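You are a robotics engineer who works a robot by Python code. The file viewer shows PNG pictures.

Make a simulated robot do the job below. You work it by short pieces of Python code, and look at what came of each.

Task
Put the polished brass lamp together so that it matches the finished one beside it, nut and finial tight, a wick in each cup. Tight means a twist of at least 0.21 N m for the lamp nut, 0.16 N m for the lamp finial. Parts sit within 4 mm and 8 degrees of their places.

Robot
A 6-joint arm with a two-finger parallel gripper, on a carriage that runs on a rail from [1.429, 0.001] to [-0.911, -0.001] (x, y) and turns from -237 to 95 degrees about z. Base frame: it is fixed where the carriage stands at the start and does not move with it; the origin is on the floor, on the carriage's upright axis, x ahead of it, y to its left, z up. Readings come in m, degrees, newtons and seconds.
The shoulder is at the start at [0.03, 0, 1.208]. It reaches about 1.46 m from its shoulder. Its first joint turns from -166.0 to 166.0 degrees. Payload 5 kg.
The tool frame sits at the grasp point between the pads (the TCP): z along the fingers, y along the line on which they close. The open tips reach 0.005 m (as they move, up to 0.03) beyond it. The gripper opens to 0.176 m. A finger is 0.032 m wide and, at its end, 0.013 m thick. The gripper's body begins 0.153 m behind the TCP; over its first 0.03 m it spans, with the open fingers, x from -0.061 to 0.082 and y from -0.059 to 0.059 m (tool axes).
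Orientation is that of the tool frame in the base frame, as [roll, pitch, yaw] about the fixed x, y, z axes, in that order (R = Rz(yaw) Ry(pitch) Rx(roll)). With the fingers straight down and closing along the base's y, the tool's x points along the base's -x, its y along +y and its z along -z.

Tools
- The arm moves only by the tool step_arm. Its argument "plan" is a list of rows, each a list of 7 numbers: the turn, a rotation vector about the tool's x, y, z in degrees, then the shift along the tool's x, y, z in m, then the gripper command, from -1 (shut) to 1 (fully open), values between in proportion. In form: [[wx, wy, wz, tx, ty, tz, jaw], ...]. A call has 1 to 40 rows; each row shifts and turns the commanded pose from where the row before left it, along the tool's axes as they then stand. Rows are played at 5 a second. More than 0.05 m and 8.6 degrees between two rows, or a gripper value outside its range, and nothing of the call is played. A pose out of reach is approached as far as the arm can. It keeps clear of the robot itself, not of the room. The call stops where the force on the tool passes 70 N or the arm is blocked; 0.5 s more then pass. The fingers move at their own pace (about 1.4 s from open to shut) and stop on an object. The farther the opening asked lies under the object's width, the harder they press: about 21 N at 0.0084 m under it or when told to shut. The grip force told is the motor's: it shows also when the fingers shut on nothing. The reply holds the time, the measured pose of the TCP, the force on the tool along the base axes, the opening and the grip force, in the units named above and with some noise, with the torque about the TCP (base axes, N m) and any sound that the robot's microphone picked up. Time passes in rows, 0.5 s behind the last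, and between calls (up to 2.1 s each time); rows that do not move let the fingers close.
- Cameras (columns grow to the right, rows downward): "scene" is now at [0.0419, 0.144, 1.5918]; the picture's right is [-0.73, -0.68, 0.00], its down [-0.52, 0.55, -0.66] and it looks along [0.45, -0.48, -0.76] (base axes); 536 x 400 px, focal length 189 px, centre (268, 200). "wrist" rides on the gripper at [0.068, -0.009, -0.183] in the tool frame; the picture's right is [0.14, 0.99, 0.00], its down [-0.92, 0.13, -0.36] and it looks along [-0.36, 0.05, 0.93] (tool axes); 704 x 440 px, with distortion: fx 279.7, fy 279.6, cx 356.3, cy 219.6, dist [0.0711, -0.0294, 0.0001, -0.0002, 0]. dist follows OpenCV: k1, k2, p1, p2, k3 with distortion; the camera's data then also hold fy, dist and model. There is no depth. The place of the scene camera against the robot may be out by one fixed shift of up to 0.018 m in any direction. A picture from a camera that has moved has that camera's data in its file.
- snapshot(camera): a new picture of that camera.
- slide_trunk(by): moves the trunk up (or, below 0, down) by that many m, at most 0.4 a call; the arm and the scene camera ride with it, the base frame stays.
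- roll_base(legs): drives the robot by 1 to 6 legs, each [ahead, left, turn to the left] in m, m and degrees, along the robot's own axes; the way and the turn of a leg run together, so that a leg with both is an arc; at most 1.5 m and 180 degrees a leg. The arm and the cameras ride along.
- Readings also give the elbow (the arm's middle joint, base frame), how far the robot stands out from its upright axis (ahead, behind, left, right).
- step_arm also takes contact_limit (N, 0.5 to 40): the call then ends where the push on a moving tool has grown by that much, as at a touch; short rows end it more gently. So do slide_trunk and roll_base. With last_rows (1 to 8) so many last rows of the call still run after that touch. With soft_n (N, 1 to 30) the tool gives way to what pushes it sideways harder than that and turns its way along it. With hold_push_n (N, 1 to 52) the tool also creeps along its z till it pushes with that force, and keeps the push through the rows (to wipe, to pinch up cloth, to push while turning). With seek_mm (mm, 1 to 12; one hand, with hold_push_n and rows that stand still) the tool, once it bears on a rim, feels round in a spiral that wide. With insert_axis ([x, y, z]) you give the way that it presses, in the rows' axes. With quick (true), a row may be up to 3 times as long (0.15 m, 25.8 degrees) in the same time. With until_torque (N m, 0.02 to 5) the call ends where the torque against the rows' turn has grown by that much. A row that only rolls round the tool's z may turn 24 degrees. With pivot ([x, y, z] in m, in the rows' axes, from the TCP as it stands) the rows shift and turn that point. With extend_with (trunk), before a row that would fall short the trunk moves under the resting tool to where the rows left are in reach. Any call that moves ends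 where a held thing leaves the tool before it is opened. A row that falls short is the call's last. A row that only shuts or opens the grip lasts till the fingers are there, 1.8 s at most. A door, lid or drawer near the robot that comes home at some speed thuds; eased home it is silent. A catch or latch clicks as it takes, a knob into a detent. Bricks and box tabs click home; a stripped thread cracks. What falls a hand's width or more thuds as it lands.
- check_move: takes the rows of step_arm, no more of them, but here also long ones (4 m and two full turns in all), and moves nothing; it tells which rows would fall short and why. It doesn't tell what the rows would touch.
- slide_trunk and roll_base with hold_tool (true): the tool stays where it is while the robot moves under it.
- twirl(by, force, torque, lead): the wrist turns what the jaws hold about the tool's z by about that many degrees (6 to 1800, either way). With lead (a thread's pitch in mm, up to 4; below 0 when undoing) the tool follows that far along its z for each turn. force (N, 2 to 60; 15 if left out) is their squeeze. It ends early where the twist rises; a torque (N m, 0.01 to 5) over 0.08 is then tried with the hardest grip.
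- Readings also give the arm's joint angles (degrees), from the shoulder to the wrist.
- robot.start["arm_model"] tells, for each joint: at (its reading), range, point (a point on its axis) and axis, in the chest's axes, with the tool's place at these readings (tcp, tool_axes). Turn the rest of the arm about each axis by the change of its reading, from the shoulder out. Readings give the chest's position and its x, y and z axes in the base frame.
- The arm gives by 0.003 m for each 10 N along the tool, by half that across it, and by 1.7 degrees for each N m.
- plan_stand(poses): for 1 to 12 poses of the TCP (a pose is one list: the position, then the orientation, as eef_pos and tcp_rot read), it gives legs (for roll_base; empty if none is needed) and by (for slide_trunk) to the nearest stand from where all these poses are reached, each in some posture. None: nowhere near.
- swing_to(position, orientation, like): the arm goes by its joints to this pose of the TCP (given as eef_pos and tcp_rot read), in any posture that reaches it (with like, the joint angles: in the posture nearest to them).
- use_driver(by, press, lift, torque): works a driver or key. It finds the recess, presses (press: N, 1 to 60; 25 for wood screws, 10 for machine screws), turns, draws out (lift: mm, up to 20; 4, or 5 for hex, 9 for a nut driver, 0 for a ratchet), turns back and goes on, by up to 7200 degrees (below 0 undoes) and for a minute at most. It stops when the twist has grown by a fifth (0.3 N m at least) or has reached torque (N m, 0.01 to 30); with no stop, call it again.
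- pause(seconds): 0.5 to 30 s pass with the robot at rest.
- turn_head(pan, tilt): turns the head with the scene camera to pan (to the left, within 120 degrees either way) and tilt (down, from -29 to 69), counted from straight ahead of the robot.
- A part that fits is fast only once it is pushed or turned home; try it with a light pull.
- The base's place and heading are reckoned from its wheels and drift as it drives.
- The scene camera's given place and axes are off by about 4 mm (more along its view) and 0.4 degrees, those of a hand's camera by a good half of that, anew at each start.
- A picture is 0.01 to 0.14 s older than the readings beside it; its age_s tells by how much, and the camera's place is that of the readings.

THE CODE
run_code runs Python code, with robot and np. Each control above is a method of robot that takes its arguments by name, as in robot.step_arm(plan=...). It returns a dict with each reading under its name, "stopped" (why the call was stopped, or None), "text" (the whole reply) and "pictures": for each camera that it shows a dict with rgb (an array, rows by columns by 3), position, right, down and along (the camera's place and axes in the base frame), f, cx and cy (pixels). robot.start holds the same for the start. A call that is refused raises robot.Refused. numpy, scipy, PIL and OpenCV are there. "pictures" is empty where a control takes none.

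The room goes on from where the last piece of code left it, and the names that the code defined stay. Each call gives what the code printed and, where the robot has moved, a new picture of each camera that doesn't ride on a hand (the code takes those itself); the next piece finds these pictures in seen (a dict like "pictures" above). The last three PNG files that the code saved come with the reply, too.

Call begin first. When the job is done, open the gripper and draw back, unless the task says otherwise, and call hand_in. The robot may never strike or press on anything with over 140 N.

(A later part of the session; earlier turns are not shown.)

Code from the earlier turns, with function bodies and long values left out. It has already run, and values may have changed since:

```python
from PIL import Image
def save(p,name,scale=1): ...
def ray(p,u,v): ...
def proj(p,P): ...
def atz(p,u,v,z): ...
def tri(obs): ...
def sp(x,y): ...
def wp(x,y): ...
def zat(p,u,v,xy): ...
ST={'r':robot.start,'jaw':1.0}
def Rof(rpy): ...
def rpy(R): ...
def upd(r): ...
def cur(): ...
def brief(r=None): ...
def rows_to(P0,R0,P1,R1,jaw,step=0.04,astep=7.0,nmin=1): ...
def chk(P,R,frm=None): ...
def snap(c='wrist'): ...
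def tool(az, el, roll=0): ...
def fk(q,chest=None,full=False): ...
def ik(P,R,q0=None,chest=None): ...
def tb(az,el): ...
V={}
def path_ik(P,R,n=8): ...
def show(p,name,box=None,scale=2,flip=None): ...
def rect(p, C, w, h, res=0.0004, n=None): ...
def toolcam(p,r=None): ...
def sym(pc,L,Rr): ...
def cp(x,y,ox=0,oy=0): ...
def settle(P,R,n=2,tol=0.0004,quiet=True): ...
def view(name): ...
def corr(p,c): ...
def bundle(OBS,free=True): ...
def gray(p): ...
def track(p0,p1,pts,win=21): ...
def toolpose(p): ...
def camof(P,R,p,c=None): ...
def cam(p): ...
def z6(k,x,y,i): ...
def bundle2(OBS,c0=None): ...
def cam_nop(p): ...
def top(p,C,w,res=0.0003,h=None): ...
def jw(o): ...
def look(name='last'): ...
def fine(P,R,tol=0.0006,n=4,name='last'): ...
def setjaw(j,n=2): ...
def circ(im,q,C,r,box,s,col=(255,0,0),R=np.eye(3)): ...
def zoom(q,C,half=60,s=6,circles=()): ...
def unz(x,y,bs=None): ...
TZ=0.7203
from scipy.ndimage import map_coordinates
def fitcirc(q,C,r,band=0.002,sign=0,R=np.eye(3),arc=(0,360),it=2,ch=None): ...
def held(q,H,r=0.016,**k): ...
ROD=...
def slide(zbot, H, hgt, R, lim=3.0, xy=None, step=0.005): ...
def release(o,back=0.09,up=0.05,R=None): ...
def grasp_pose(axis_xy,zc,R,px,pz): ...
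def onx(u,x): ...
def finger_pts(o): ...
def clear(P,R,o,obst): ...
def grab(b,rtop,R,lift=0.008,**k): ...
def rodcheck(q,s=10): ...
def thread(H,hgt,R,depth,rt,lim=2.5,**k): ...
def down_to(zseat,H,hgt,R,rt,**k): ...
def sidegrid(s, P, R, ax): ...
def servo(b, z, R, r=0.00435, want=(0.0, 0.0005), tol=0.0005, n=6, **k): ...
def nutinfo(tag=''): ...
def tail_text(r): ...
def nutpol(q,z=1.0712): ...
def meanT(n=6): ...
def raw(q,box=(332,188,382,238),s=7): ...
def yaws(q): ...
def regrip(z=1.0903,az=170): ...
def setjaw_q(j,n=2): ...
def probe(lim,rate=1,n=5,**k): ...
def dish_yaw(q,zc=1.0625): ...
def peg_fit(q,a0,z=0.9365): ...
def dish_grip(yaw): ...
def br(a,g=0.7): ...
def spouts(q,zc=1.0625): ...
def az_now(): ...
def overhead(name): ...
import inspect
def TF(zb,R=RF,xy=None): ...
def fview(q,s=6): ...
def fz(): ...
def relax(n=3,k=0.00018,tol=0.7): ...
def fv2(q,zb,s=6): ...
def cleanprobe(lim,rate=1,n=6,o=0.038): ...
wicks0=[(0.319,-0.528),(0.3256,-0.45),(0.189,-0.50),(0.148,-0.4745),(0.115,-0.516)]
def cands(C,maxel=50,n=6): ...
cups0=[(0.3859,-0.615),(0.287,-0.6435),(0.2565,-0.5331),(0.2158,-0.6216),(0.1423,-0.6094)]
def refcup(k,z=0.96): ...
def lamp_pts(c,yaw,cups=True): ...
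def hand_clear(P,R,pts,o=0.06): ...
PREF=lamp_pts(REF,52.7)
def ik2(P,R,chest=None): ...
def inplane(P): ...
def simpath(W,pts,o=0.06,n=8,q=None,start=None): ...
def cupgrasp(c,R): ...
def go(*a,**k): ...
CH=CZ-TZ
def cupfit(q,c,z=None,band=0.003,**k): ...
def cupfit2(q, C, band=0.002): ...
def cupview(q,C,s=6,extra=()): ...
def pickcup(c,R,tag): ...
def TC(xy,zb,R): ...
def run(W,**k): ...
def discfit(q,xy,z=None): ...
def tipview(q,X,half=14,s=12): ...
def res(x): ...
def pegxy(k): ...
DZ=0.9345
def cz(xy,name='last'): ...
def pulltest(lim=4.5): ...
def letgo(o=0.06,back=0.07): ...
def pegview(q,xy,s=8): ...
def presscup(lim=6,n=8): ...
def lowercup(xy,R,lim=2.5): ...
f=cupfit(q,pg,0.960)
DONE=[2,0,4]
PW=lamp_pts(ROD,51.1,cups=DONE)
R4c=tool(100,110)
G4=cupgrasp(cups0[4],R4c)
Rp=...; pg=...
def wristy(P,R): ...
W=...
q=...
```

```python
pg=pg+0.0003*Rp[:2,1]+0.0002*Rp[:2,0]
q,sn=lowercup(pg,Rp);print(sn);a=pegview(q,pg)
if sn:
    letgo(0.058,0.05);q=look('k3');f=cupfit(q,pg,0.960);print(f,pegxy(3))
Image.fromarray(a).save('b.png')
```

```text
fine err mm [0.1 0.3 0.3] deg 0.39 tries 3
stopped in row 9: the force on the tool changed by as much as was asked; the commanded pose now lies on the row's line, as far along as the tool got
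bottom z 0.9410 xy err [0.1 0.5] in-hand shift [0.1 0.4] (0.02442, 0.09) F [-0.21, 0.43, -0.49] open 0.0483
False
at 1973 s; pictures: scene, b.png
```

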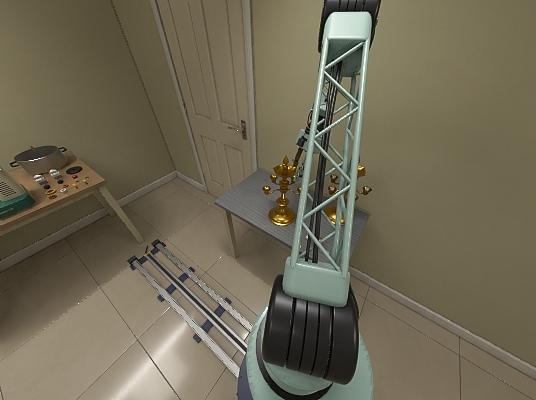

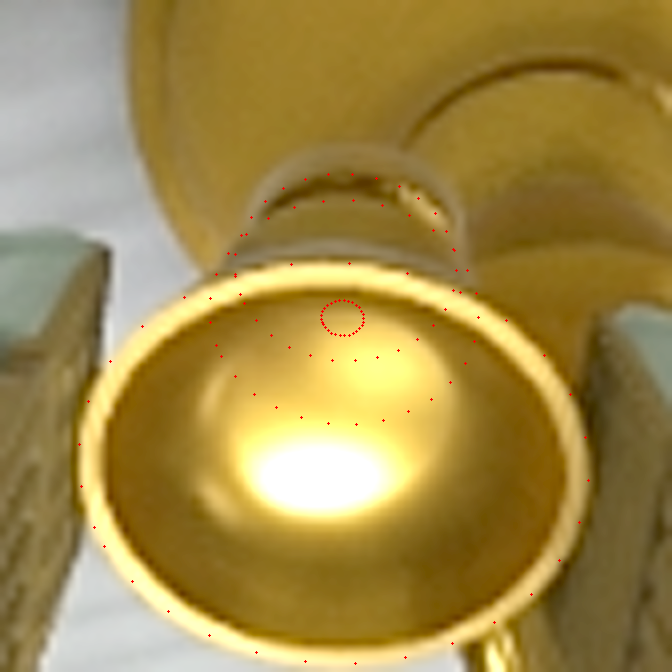

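```python
go(TC(pg,0.947,Rp),Rp,step=0.003,quiet=True)
pg=pg+0.0005*Rp[:2,1]
q=fine(TC(pg,0.946,Rp),Rp,tol=0.0005,n=6);a=pegview(q,pg)
r=go(TC(pg,0.930,Rp),Rp,step=0.001,contact_limit=2.5,quiet=True);sn='snap' in r['text']
q=cz(pg);print(sn);Image.fromarray(np.hstack([a,pegview(q,pg)])).save('b.png')
if sn:
    letgo(0.058,0.05);q=look('k3');f=cupfit(q,pg,0.960);print(f,pegxy(3))
```

```text
fine err mm [ 0.4  0.2 -0.4] deg 0.38 tries 3
!! ['heard: snap']
bottom z 0.9332 xy err [0.3 0.8] in-hand shift [0.1 0.4] (0.02438, 0.09) F [2.35, 2.67, 0.19] open 0.0483
True
(array([ 0.5241, -0.6857,  0.96  ]), 0.02441, 0.07) [ 0.5254 -0.6872]
at 1986 s; pictures: scene, b.png
```

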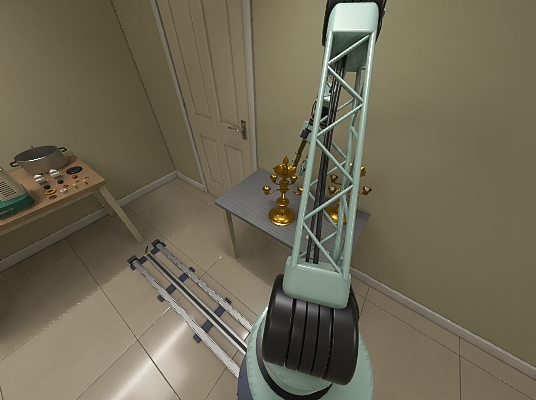

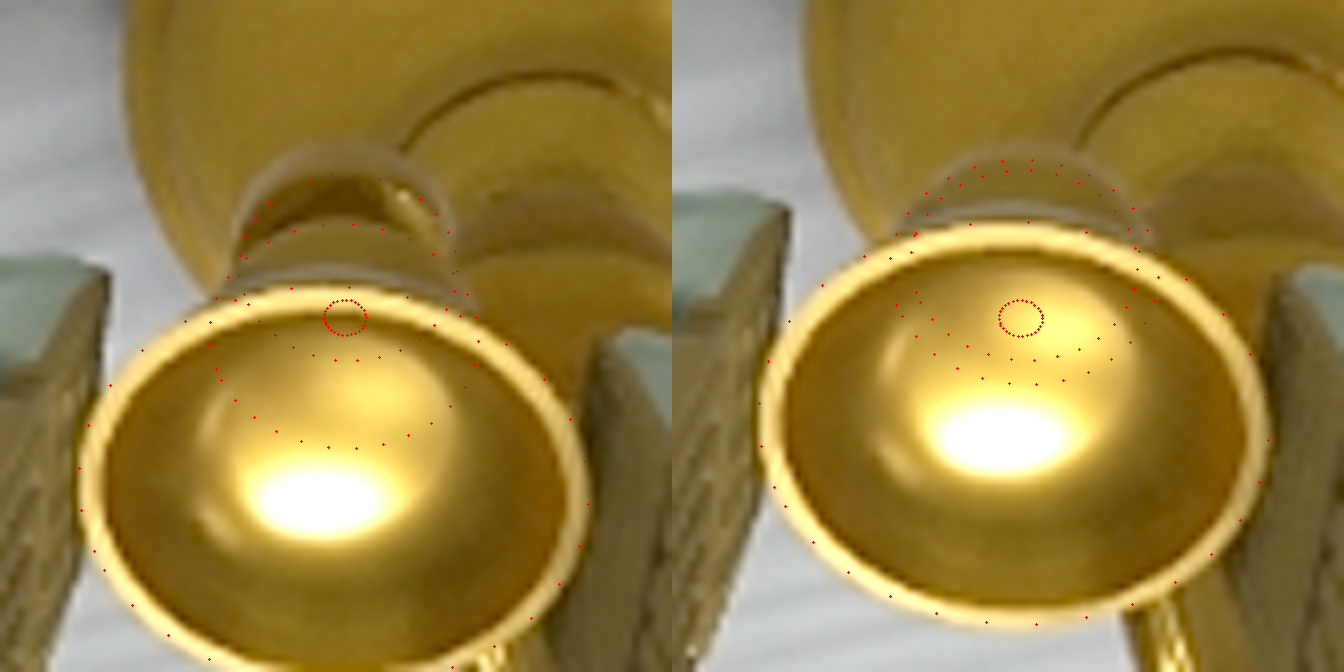

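```python
DONE=[2,0,4,3];PW=lamp_pts(ROD,51.1,cups=DONE)
R2c=tool(140,110);G2=cupgrasp(cups0[2],R2c)
W=[(np.array([0.497,-0.712,1.10]),tool(234,110)),(np.array([0.49,-0.705,1.24]),tool(225,110)),(np.array([0.33,-0.58,1.24]),tool(200,110)),(np.array([0.32,-0.58,1.06]),tool(185,110)),(np.array([0.27,-0.56,0.90]),tool(155,110)),(G2-R2c[:,2]*0.04,R2c),(G2,R2c)]
qq=simpath(W,np.vstack([PREF,PW]))
pg=pegxy(1)
for ph in (150,160):
    Rp=tool(ph,110)
    W2=[(G2+[0,0,0.06],tool(150,110)),(np.array([0.33,-0.53,0.92]),tool(170,110)),(np.array([0.36,-0.50,1.04]),tool(175,110)),(TC(pg,DZ+0.037,Rp),Rp),(TC(pg,DZ,Rp),Rp)]
    print(ph);simpath(W2,np.vstack([PREF,PW]),0.05,q=qq,start=(G2,R2c))
```

```text
[ 0.497 -0.712  1.1  ] q [  69.2   41.1   86.9 -161.5  -64.4   46.9] minJ5 60.8 maxJ3 87.3 err 0 clear 0.023
[ 0.49  -0.705  1.24 ] q [  70.1   33.4   83.5 -161.1  -72.8   57.7] minJ5 65.4 maxJ3 86.7 err 0 clear 0.040
[ 0.33 -0.58  1.24] q [  81.    17.   112.3 -156.4  -57.    64.9] minJ5 57.0 maxJ3 112.3 err 0 clear 0.109
[ 0.32 -0.58  1.06] q [  82.1   26.9  125.1 -141.3  -33.1   59.2] minJ5 33.1 maxJ3 125.1 err 0 clear 0.087
[ 0.27 -0.56  0.9 ] q [ 85.3  39.5 138.1 -66.5 -18.9   6.6] minJ5 18.2 maxJ3 138.1 err 0 clear 0.065
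[ 0.242 -0.521  0.799] q [ 86.2  51.6 144.7 -26.7 -33.3 -21.6] minJ5 19.9 maxJ3 144.7 err 0 clear 0.097
[ 0.252 -0.53   0.762] q [ 85.   55.9 142.4 -24.7 -35.3 -22.6] minJ5 33.6 maxJ3 144.4 err 0 clear 0.124
150
[ 0.252 -0.53   0.822] q [ 86.5  48.5 142.2 -38.4 -27.3 -19.7] minJ5 27.3 maxJ3 142.5 err 0 clear 0.118
[ 0.33 -0.53  0.92] q [ 79.7  37.4 137.4 -84.2 -18.8  15.4] minJ5 18.8 maxJ3 141.8 err 0 clear 0.086
[ 0.36 -0.5   1.04] q [  76.    24.2  136.6 -122.2  -22.5   54.4] minJ5 18.7 maxJ3 137.5 err 0 clear 0.058
[ 0.472 -0.505  1.012] q [ 61.   27.3 136.6 -82.7 -10.2  53.2] minJ5 10.2 maxJ3 137.4 err 0 clear 0.023
[ 0.472 -0.505  0.975] q [ 61.   31.2 137.5 -59.5 -11.8  29.5] minJ5 10.3 maxJ3 137.5 err 0 clear 0.009
160
[ 0.252 -0.53   0.822] q [ 86.5  48.5 142.2 -38.4 -27.3 -19.7] minJ5 27.3 maxJ3 142.5 err 0 clear 0.118
[ 0.33 -0.53  0.92] q [ 79.7  37.4 137.4 -84.2 -18.8  15.4] minJ5 18.8 maxJ3 141.8 err 0 clear 0.086
[ 0.36 -0.5   1.04] q [  76.    24.2  136.6 -122.2  -22.5   54.4] minJ5 18.7 maxJ3 137.5 err 0 clear 0.058
[ 0.471 -0.506  1.012] q [ 62.8  27.8 135.1 -98.6 -13.6  57.8] minJ5 13.6 maxJ3 136.7 err 0 clear 0.015
[ 0.471 -0.506  0.975] q [ 62.8  31.6 136.  -79.4 -13.7  38.1] minJ5 13.4 maxJ3 136.0 err 0 clear 0.009
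at 1986 s; pictures: none, as the robot has not moved
```

```python
ST['jaw']=jw(0.06)
if run(W[:6]):
    upd(robot.pause(seconds=0.5))
    Hc,upc=pickcup(cups0[2],R2c,'c2')
    Rp=tool(152,110)
    W2=[(G2+[0,0,0.06],tool(150,110)),(np.array([0.33,-0.53,0.92]),tool(170,110)),(np.array([0.35,-0.50,1.04]),tool(175,110)),(np.array([0.45,-0.48,1.03]),tool(158,110)),(TC(pg,DZ+0.037,Rp),Rp)]
    if 0.047<ST['r']['opening']<0.0495 and run(W2,step=0.015,astep=3):
        upd(robot.pause(seconds=0.5));q=cz(pg,'p4');brief(ST['r'])
        Image.fromarray(pegview(q,pg)).save('a.png')
```

```text
fine err mm [-0.1 -0.2 -0.9] deg 0.32 tries 1
open (array([ 0.2571, -0.5328,  0.7475]), 0.02419, 0.07) H [-0.0001  0.001   0.0141]
shut (array([ 0.2567, -0.5332,  0.7475]), 0.02419, 0.1) H [-0.0002  0.0005  0.0141] opening 0.0479 [-0.68, 0.04, 0.16]
lifted shift [0.06 0.01 0.  ] (0.02416, 0.1) 0.0479 [-0.05, -0.19, -1.28]
bottom z 0.9718 xy err [-1.  -2.5] in-hand shift [0.2 0. ] (0.02413, 0.14) F [-0.27, -0.18, -1.33] open 0.0479
pos [0.47091, -0.50764, 1.01213] rot [179.911, 20.243, 151.84] F [0.6, -0.3, -1.1] T [0.03, 0.01, 0.01] open 0.0479 grip 20.5 J [62.5, 27.5, 0.0, 136.2, -86.5, -11.1, 54.5] stop None
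at 2017 s; pictures: scene, b.png, a.png
```

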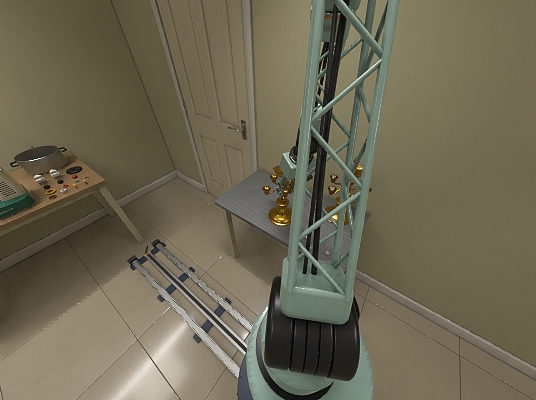

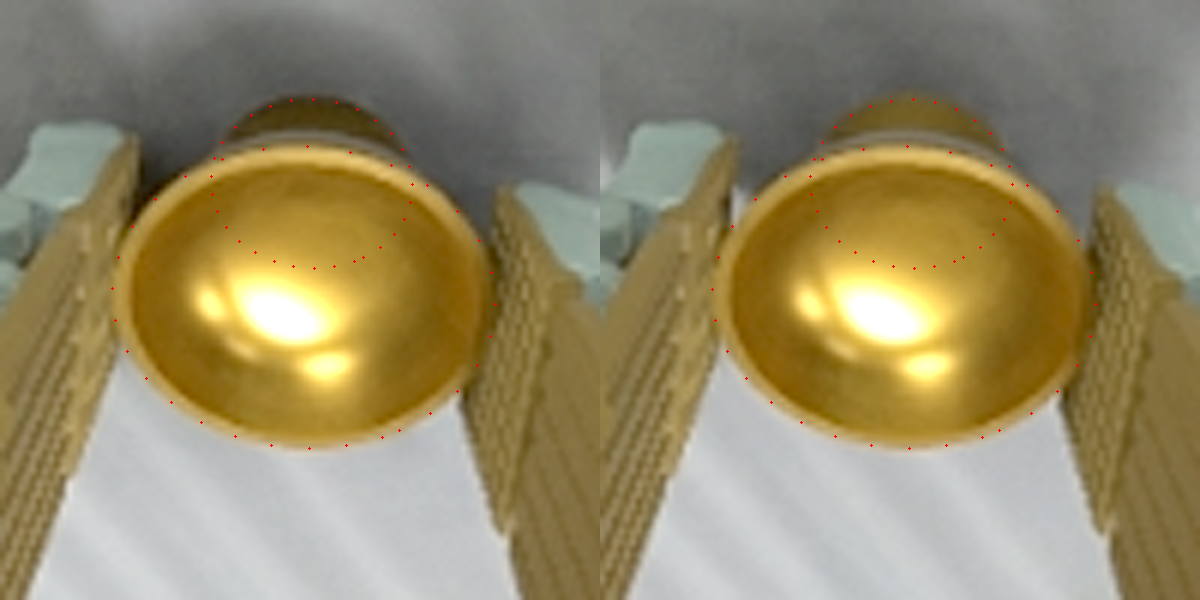

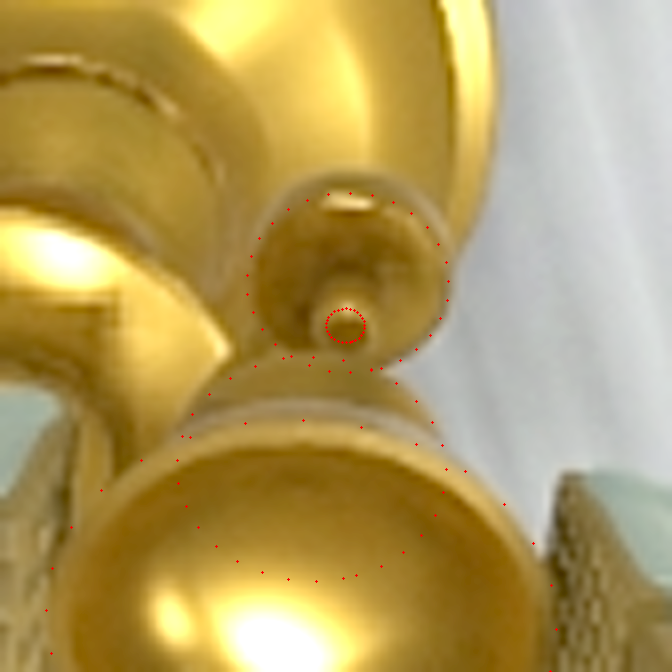

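```python
pg=pg-0.0002*Rp[:2,0]
q,sn=lowercup(pg,Rp);print(sn);a=pegview(q,pg)
if sn:
    letgo(0.058,0.06);q=look('k4');f=cupfit(q,pg,0.960);print(f,pegxy(1));show(q,'a.png',scale=1.5)
Image.fromarray(a).save('b.png')
```

```text
fine err mm [-0.5  0.8 -0.9] deg 0.42 tries 6
stopped in row 9: the force on the tool changed by as much as was asked; the commanded pose now lies on the row's line, as far along as the tool got
bottom z 0.9404 xy err [0.3 0.1] in-hand shift [ 0.1 -0. ] (0.02404, 0.1) F [0.29, 0.17, -1.02] open 0.0479
False
at 2028 s; pictures: scene, b.png
```

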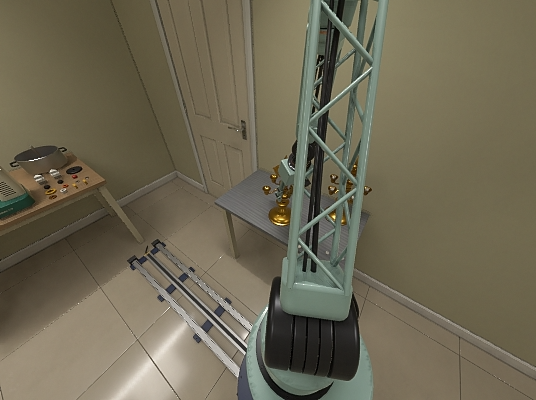

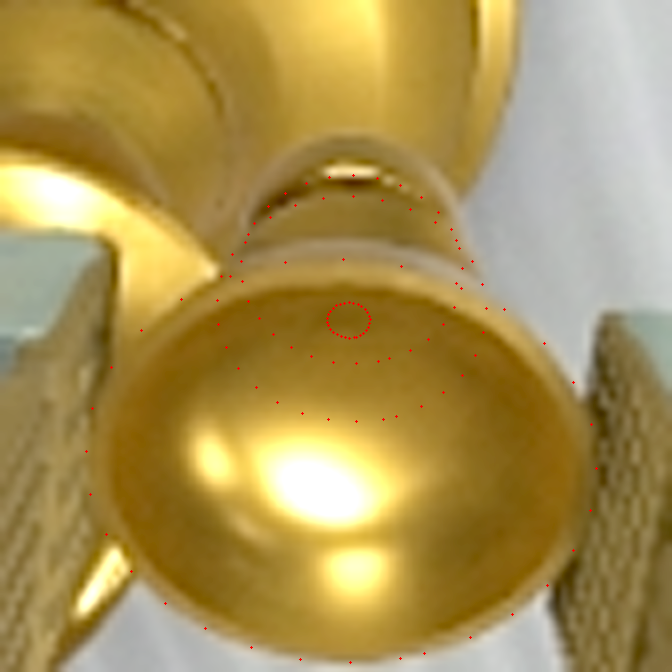

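```python
go(TC(pg,0.947,Rp),Rp,step=0.003,quiet=True)
pg=pg+0.0007*Rp[:2,0]
q=fine(TC(pg,0.946,Rp),Rp,tol=0.0005,n=6);a=pegview(q,pg)
r=go(TC(pg,0.930,Rp),Rp,step=0.001,contact_limit=2.5,quiet=True);sn='snap' in r['text']
q=cz(pg);print(sn);b=pegview(q,pg)
if not sn and (q['P']+q['R']@(Hc-upc*CH))[2]<0.9365:
    r=presscup();sn='snap' in r['text']
Image.fromarray(np.hstack([a,b])).save('b.png')
if sn:
    letgo(0.058,0.06);q=look('k4');f=cupfit(q,pg,0.960);print(f,pegxy(1));show(q,'a.png',scale=1.5)
```

```text
fine err mm [ 0.4 -0.1  0.3] deg 0.24 tries 2
bottom z 0.9399 xy err [-0.7  0. ] in-hand shift [ 0.3 -0.2] (0.02475, 0.24) F [0.5, 0.28, -0.91] open 0.0479
False
at 2034 s; pictures: scene, b.png
```

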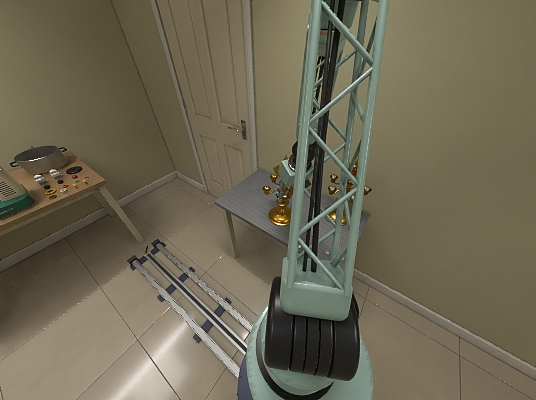

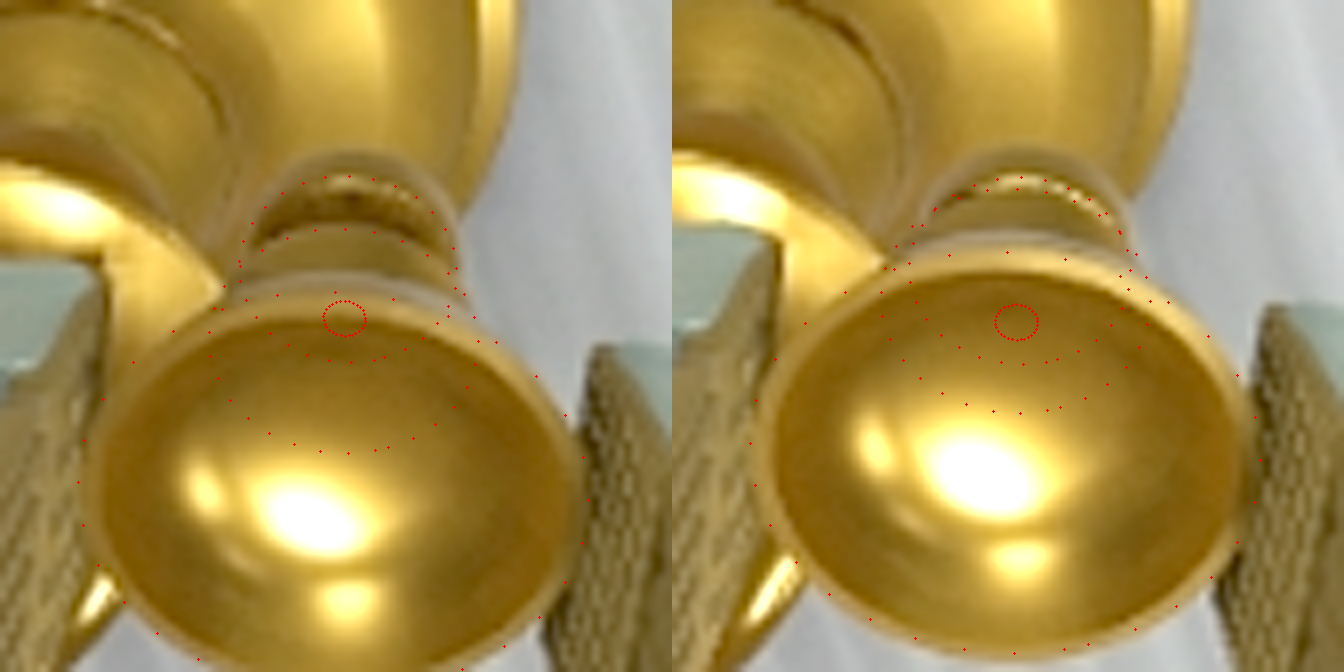

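```python
go(TC(pg,0.945,Rp),Rp,step=0.003,quiet=True)
pg=pg+0.0007*Rp[:2,1]
q=fine(TC(pg,0.944,Rp),Rp,tol=0.0005,n=6);a=pegview(q,pg);cz(pg)
r=go(TC(pg,0.930,Rp),Rp,step=0.001,contact_limit=4,quiet=True);sn='snap' in r['text'];print(r['contact_force'])
q=cz(pg);print(sn);b=pegview(q,pg)
if not sn and (q['P']+q['R']@(Hc-upc*CH))[2]<0.9365:
    r=presscup();sn='snap' in r['text']
Image.fromarray(np.hstack([a,b])).save('b.png')
if sn:
    letgo(0.058,0.06);q=look('k4');f=cupfit(q,pg,0.960);print(f,pegxy(1));show(q,'a.png',scale=1.5)
```

```text
fine err mm [ 0.  -0.2 -0.1] deg 0.4 tries 4
bottom z 0.9439 xy err [-0.2 -0.4] in-hand shift [ 0.2 -0.3] (0.0247, 0.23) F [-0.26, 0.41, -0.76] open 0.0479
!! ['heard: snap']
[2.2, 0.2, 1.1]
bottom z 0.9330 xy err [ 0.5 -1.3] in-hand shift [ 0.2 -0. ] (0.02414, 0.11) F [1.49, 0.28, 0.3] open 0.0479
True
(array([ 0.4762, -0.5068,  0.96  ]), 0.02403, 0.07) [ 0.4767 -0.5071]
at 2048 s; pictures: scene, b.png, a.png
```

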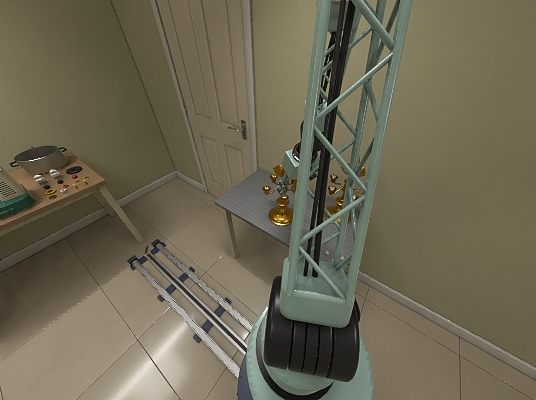

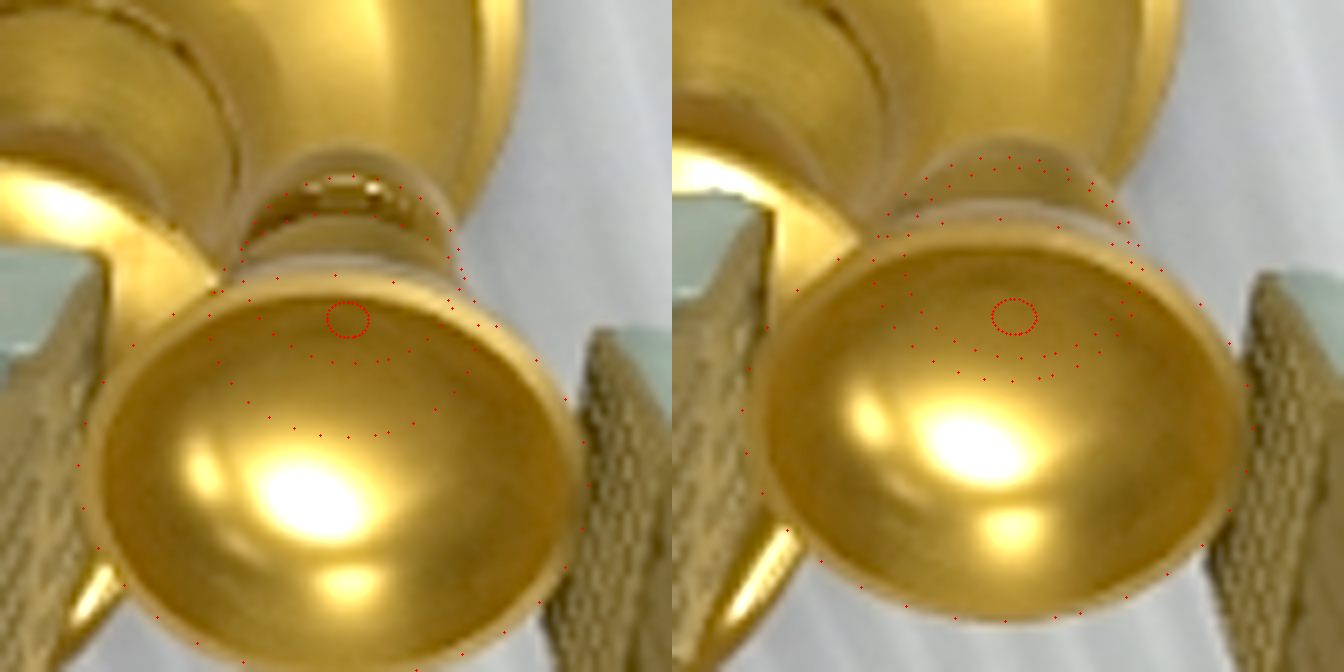

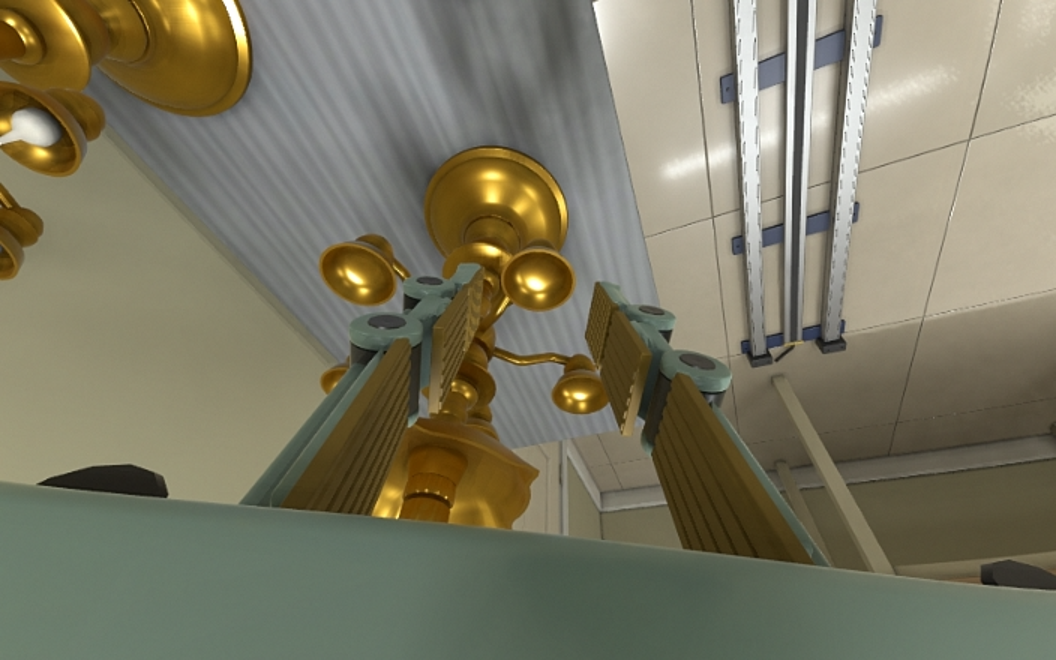

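```python
PW=lamp_pts(ROD,51.1);ALLP=np.vstack([PREF,PW])
TIPZ=0.0297;EX=0.005
def wickpose(xy,zedge,R): return np.array([xy[0],xy[1],zedge])-R@np.array([EX,0.0005,TIPZ])
for i,w in enumerate(wicks0):
    for ph in (0,20,150,170,190):
        R=tool(ph,110);P=wickpose(w,0.741,R)
        q0=[80,55,0,135,-35,-35,-30] if ph>90 else [65,55,0,135,40,-30,50]
        a=ik(P,R,q0);b=ik(P-R[:,2]*0.05,R,a[0])
        print(i,ph,a[0][[0,1,3,4,5,6]],a[1],b[0][3],b[1],round(hand_clear(P,R,ALLP,0.03),3))
Rw=tool(170,110);Gw=wickpose(wicks0[0],0.741,Rw)
W=[(np.array([0.40,-0.48,1.04]),tool(170,110)),(np.array([0.33,-0.51,1.03]),tool(175,110)),(np.array([0.30,-0.525,0.90]),Rw),(Gw-Rw[:,2]*0.05,Rw)]
simpath(W,ALLP)
```

```text
0 0 [ 59.2  54.1 124.  124.9 -21.   -4.4] 0.0 123.9 0.0 0.0
0 20 [ 57.8  53.8 128.8  95.  -19.6   7.6] 0.0 129.3 0.0 0.0
0 150 [ 79.1  54.4 140.5 -29.4 -31.8 -21.7] 0.0 143.0 0.0 0.112
0 170 [ 81.4  53.9 136.2 -49.9 -25.1 -23.2] 0.0 138.0 0.0 0.11
0 190 [ 82.   53.7 131.3 -78.3 -20.4 -14.6] 0.0 132.2 0.0 0.084
1 0 [ 54.5  53.7 131.6 111.5 -17.4  14.7] 0.0 131.4 0.0 0.0
1 20 [ 52.5  53.9 136.1  79.2 -19.4  29.9] 0.0 136.6 0.0 0.023
1 150 [ 76.3  55.9 147.  -24.8 -37.1 -24.9] 0.0524 147.0 0.112 0.139
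1 170 [ 79.   55.4 145.2 -35.6 -33.2 -36.9] 0.0 147.0 0.0033 0.135
1 190 [ 80.   54.4 140.4 -54.9 -24.7 -37.6] 0.0 141.5 0.0 0.12
2 0 [ 69.8  53.8 134.   88.1 -18.7  23.4] 0.0 134.3 0.0 0.078
2 20 [ 69.   54.2 138.9  58.9 -23.5  34.4] 0.0 140.0 0.0 0.088
2 150 [ 95.1  55.3 144.6 -34.3 -33.4 -34.1] 0.0 146.7 0.0 0.15
2 170 [ 96.4  54.3 139.9 -53.6 -25.1 -35.3] 0.0 141.2 0.0 0.139
2 190 [ 95.9  53.8 135.  -81.  -19.5 -26.3] 0.0 135.5 0.0 0.133
3 0 [ 73.2  54.1 138.4  71.7 -20.2  37.2] 0.0 139.0 0.0 0.125
3 20 [ 72.6  55.  143.3  47.8 -27.4  42.7] 0.0 144.6 0.0 0.135
3 150 [101.   56.  146.9 -34.7 -34.7 -40.2] 0.0 147.0 0.04 0.185
3 170 [101.8  54.7 142.1 -52.6 -25.5 -42.2] 0.0 143.2 0.0 0.172
3 190 [100.8  54.  137.3 -78.5 -19.  -34.2] 0.0 137.7 0.0 0.166
4 0 [ 78.   53.8 134.6  78.6 -20.   24.9] 0.0 135.3 0.0 0.12
4 20 [ 77.8  54.3 139.6  51.5 -25.7  33.1] 0.0 141.0 0.0 0.135
4 150 [104.   54.5 141.3 -43.4 -28.6 -33.3] 0.0 143.0 0.0 0.164
4 170 [104.4  53.9 136.4 -67.3 -21.7 -29. ] 0.0 137.4 0.0 0.147
4 190 [103.4  53.7 131.6 -98.6 -18.5 -15.6] 0.0 131.8 0.0 0.137
[ 0.4  -0.48  1.04] q [  70.5   23.4  138.6 -113.6  -18.9   55.9] minJ5 12.5 maxJ3 138.6 err 0 clear 0.030
[ 0.33 -0.51  1.03] q [  79.6   25.3  136.5 -122.   -22.9   50.4] minJ5 19.4 maxJ3 138.4 err 0 clear 0.066
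[ 0.3   -0.525  0.9  ] q [ 82.9  39.4 138.6 -78.2 -19.5   5.7] minJ5 19.1 maxJ3 138.6 err 0 clear 0.078
[ 0.297 -0.525  0.818] q [ 83.3  48.7 138.  -57.6 -22.8 -16.8] minJ5 19.8 maxJ3 138.6 err 0 clear 0.115
at 2048 s; pictures: none, as the robot has not moved
```

```python
ST['jaw']=jw(0.05)
if run(W):
    upd(robot.pause(seconds=0.5));qa=look('w0a')
    go(Gw-Rw[:,2]*0.022,Rw,step=0.008,quiet=True,tail=2);qb=look('w0b')
def wview(q,xy,z0=TZ,s=12,half=24):
    c=lambda z:np.array([xy[0],xy[1],z0+z])
    return br(zoom(q,c(0.014),half,s,[(c(0.0292),0.0014),(c(0.0072),0.0088)]),0.9)
Image.fromarray(np.hstack([wview(q,wicks0[0]) for q in (qa,qb)])).save('b.png')
Image.fromarray(np.hstack([wview(V[k],wicks0[0],s=10,half=18) for k in ('s1c','s2c','c0ac','c0cc')])).save('a.png')
```

```text
at 2057 s; pictures: scene, b.png, a.png
```

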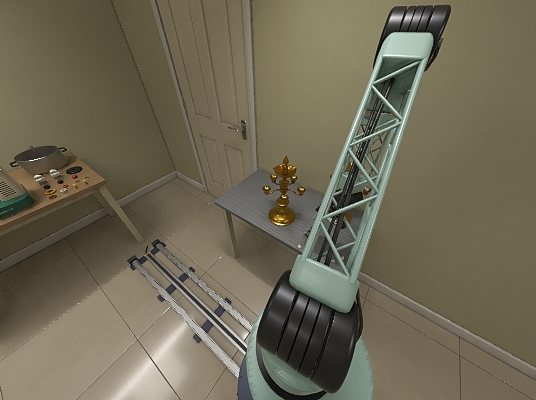

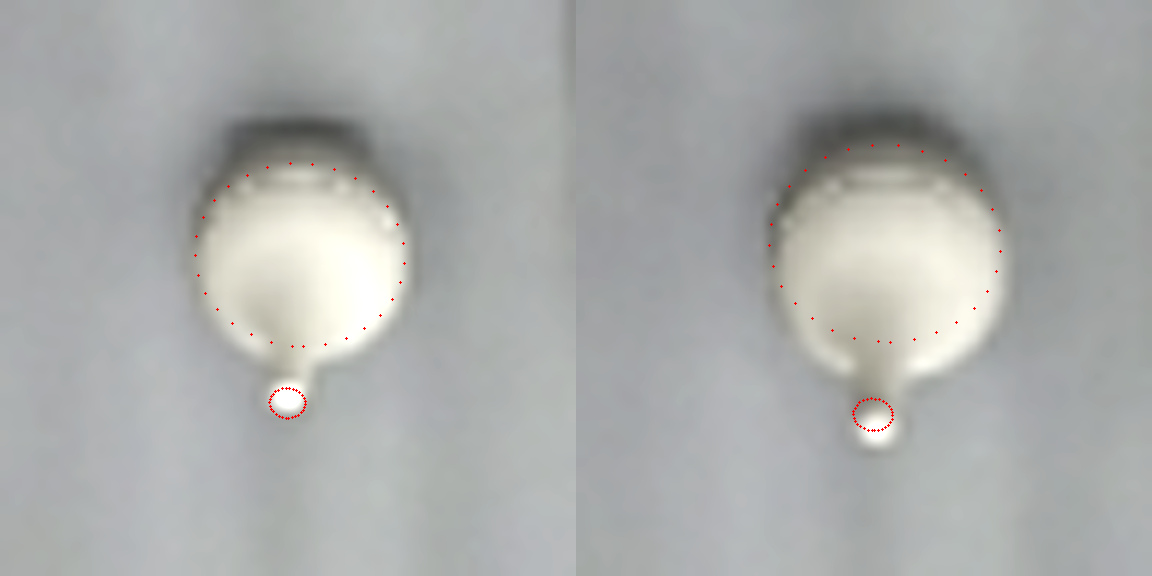

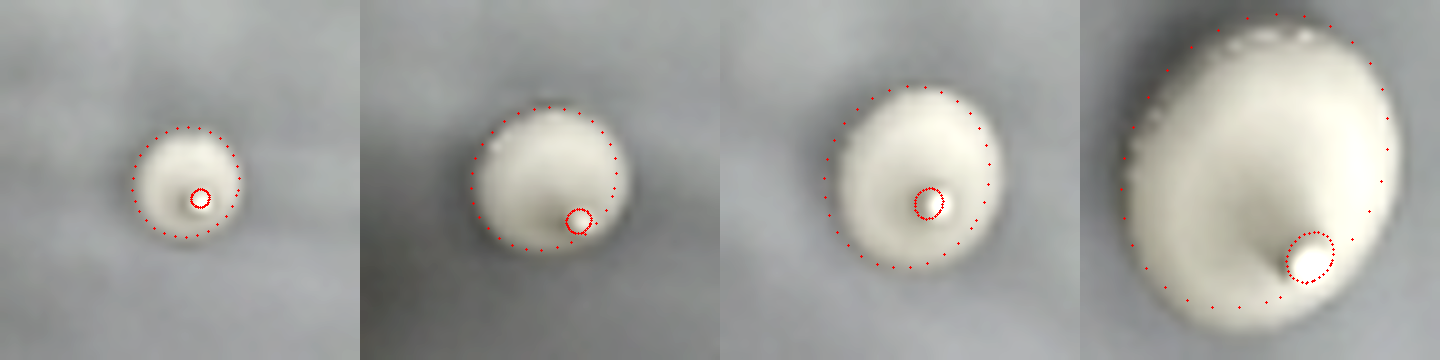

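```python
WT=0.0292
def wicktip(q,xy,z0=TZ):
    # lateral place from the bulb and stem, place along the view from the tip's end
    R=q['R'];ex=R[:,0].copy();ex[2]=0;ex/=np.linalg.norm(ex);ey=np.cross(ex,[0,0,1.])
    a=np.arange(-0.006,0.0061,0.0001);A,B=np.meshgrid(a,a,indexing='ij')
    X=np.array([xy[0],xy[1],z0+WT])+A.reshape(-1,1)*ex+B.reshape(-1,1)*ey
    u=proj(q,X);g=map_coordinates(q['rgb'][...,:2].astype(float).mean(2),[u[:,1],u[:,0]],order=3).reshape(A.shape)
    bg=np.median(g[:15]);pk=np.percentile(g[:90],99);m=g>bg+0.45*(pk-bg)
    rows=np.where(m.sum(1)>=4)[0];i0=rows[0];sel=m[i0:i0+22];b=(sel*a[None,:]).sum()/sel.sum()
    return (np.array([xy[0],xy[1],0])+(a[i0]+0.0014)*ex+b*ey)[:2]
print([wicktip(V[k],wicks0[0]) for k in ('w0ac','w0bc')])
w=np.mean([wicktip(V[k],wicks0[0]) for k in ('w0ac','w0bc')],0)
setjaw_q(jw(0.026),2)
Gw=wickpose(w,0.7412,Rw)
r=go(Gw,Rw,step=0.004,quiet=True,contact_limit=2);print(r['stopped'])
q=fine(Gw,Rw,tol=0.0006,n=4,name='w0c');w=wicktip(q,w);Hw=q['R'].T@(np.array([*w,TZ+WT])-q['P']);print(w,Hw)
Image.fromarray(wview(q,w,half=36,s=9)).save('b.png')
```

```text
[array([ 0.3181, -0.5279]), array([ 0.3201, -0.5277])]
None
fine err mm [ 0.4 -0.5  0.4] deg 0.19 tries 4
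[ 0.3188 -0.5272] [0.0031 0.0014 0.022 ]
at 2064 s; pictures: scene, b.png
```

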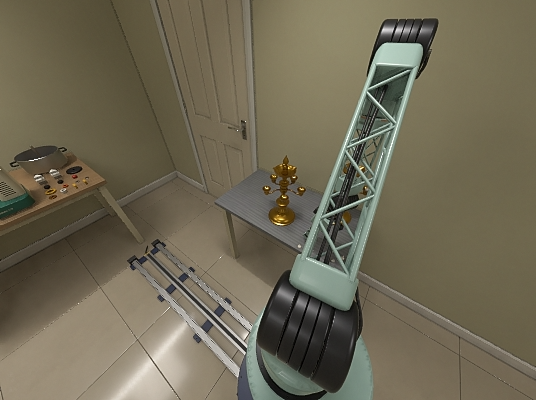

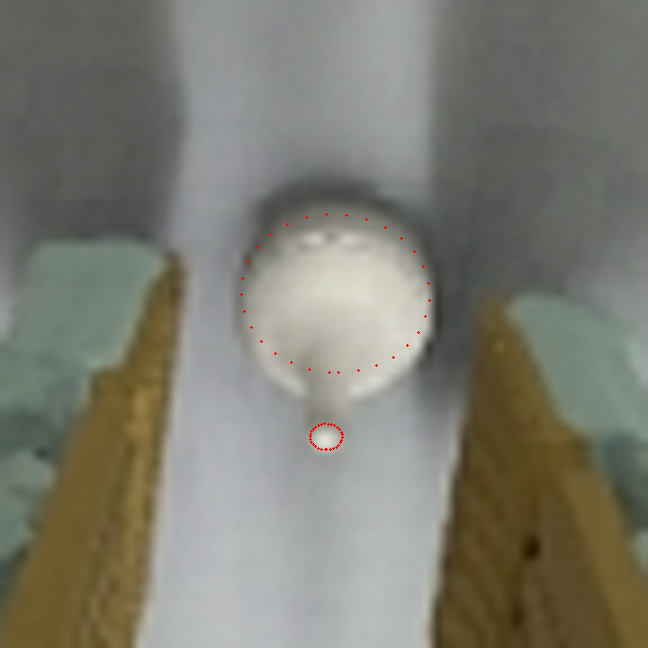

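```python
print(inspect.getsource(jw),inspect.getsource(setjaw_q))
setjaw_q(jw(0.009),2);q=look('w0d');a=wview(q,w,half=30,s=7);print(ST['r']['opening'],ST['r']['grip_force'])
setjaw_q(jw(0.0008),3);q=look('w0e');b=wview(q,w,half=30,s=7);print(ST['r']['opening'],ST['r']['grip_force'],ST['r']['mean force'])
P0=q['P'].copy()
go(P0+[0,0,0.012],Rw,step=0.003);q=look('w0f');c=wview(q,w,TZ+q['P'][2]-P0[2],half=30,s=7)
Image.fromarray(np.hstack([a,b,c])).save('b.png')
```

```text
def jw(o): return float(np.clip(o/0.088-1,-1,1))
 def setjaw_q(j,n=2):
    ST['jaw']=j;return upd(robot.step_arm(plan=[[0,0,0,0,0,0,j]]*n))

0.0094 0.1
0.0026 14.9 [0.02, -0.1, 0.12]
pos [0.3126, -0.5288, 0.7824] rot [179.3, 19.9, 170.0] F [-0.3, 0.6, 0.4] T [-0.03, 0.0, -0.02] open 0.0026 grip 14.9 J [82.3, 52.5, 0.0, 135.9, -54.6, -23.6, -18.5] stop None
at 2069 s; pictures: scene, b.png
```

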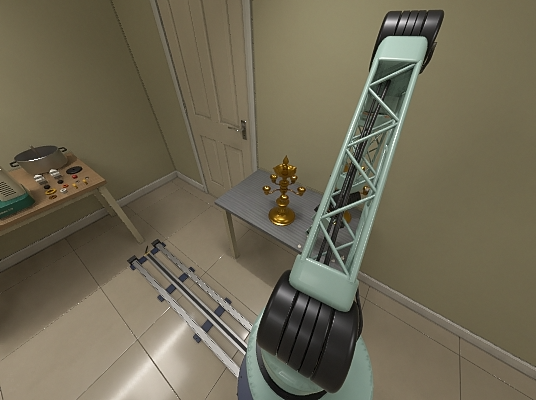

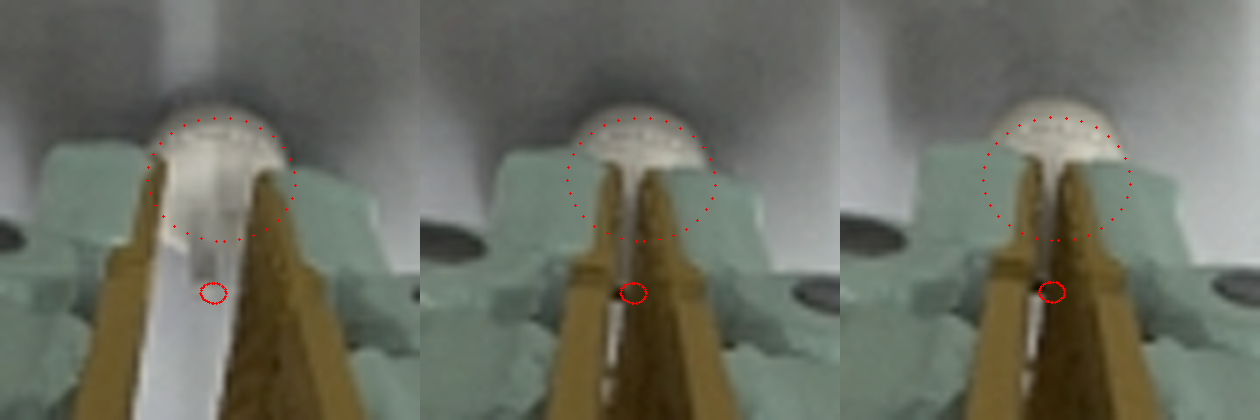

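```python
def handcrop(q,s=9): return br(raw(q,(335,160,385,210),s),0.9)
ims=[handcrop(V['w0ec']),handcrop(V['w0fc'])]
P,_=cur();go(P+[0,0,0.03],Rw,step=0.006,quiet=True);upd(robot.pause(seconds=3));q=look('w0g');ims.append(handcrop(q));print(ST['r']['opening'],ST['r']['grip_force'])
Image.fromarray(np.hstack(ims)).save('b.png');show(q,'a.png',scale=1.3)
```

```text
0.0026 15.8
at 2074 s; pictures: scene, b.png, a.png
```

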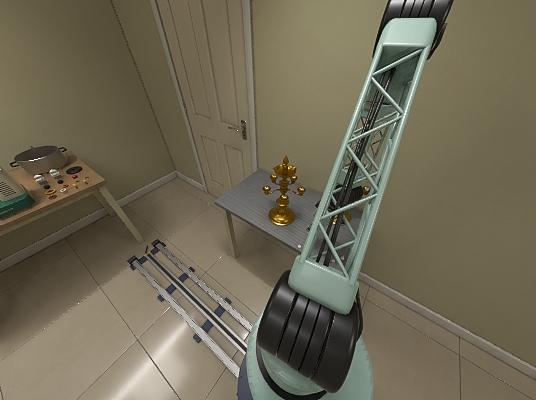

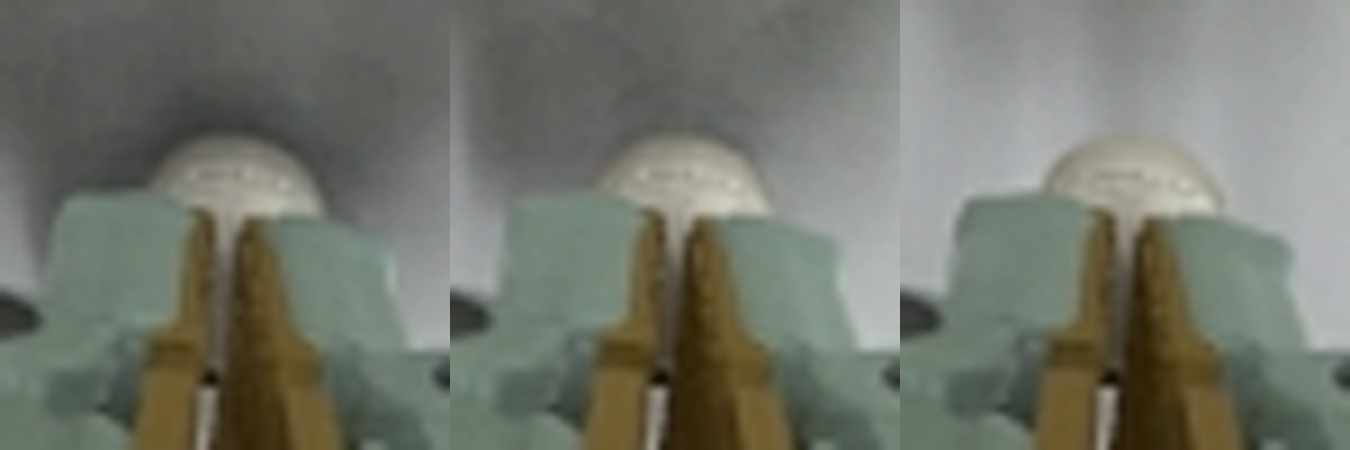

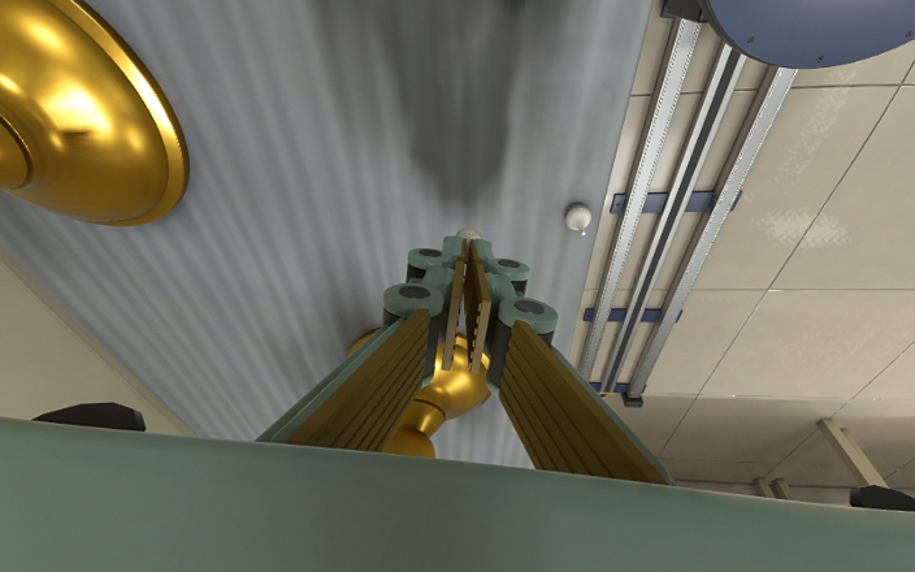

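```python
upw=V['w0cc']['R'].T@np.array([0,0,1.]);Hw[1]=0.0007
CUPXY={2:(np.array([0.4361,-0.6149])+pegxy(2))/2,0:(np.array([0.5917,-0.5134])+pegxy(0))/2,4:(np.array([0.6212,-0.6247])+pegxy(4))/2,3:(np.array([0.5241,-0.6857])+pegxy(3))/2,1:(np.array([0.4762,-0.5068])+pegxy(1))/2}
RZ=0.960
def TW(xy,zb,R): return np.array([xy[0],xy[1],zb])-R@(Hw-upw*WT)
def wcview(q,xy,s=8):
    B=q['P']+q['R']@(Hw-upw*WT);U=q['R']@upw
    return br(zoom(q,[xy[0],xy[1],RZ],42,s,[(np.array([xy[0],xy[1],RZ]),0.0242),(B+U*0.0072,0.0088)]),0.85)
def wz(xy,name='last'):
    q=look(name);B=q['P']+q['R']@(Hw-upw*WT);f=cupfit(q,xy,RZ,band=0.002)
    print('base z %.4f'%B[2],'err vs plan',np.round((B[:2]-xy)*1e3,1),'vs seen rim',np.round((B[:2]-f[0][:2])*1e3,1),f[1:],'F',ST['r']['mean force'],'open',ST['r']['opening']);return q,f
Rp=tool(195,110);pg=CUPXY[2]
W=[(np.array([0.31,-0.53,0.92]),tool(175,110)),(np.array([0.34,-0.57,1.05]),tool(190,110)),(TW(pg,1.0,Rp),Rp),(TW(pg,0.972,Rp),Rp)]
simpath(W,ALLP,0.004)
if run(W[:3]):
    q,f=wz(pg,'wp0a');a=wcview(q,pg)
    run(W[3:],step=0.008);q,f=wz(pg,'wp0b')
    Image.fromarray(np.hstack([a,wcview(q,pg)])).save('b.png')
```

```text
[ 0.31 -0.53  0.92] q [ 82.1  37.5 136.6 -93.6 -19.5  17.4] minJ5 19.4 maxJ3 137.4 err 0 clear 0.105
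[ 0.34 -0.57  1.05] q [  80.1   27.9  125.  -141.4  -33.2   56.2] minJ5 20.1 maxJ3 135.4 err 0 clear 0.061
[ 0.432 -0.617  1.051] q [  73.1   32.   115.3 -145.6  -37.2   63.4] minJ5 33.6 maxJ3 123.9 err 0 clear 0.019
[ 0.432 -0.617  1.023] q [  73.1   34.1  116.  -143.3  -34.9   60.6] minJ5 34.9 maxJ3 116.0 err 0 clear 0.012
base z 0.9985 err vs plan [-1.3 -0.1] vs seen rim [-0.8 -0.2] (0.02442, 0.11) F [0.28, -0.09, -0.13] open 0.0026
base z 0.9738 err vs plan [1.5 0.3] vs seen rim [ 0.1 -0.7] (0.02446, 0.22) F [-0.26, 0.01, -0.09] open 0.0026
at 2082 s; pictures: scene, b.png
```

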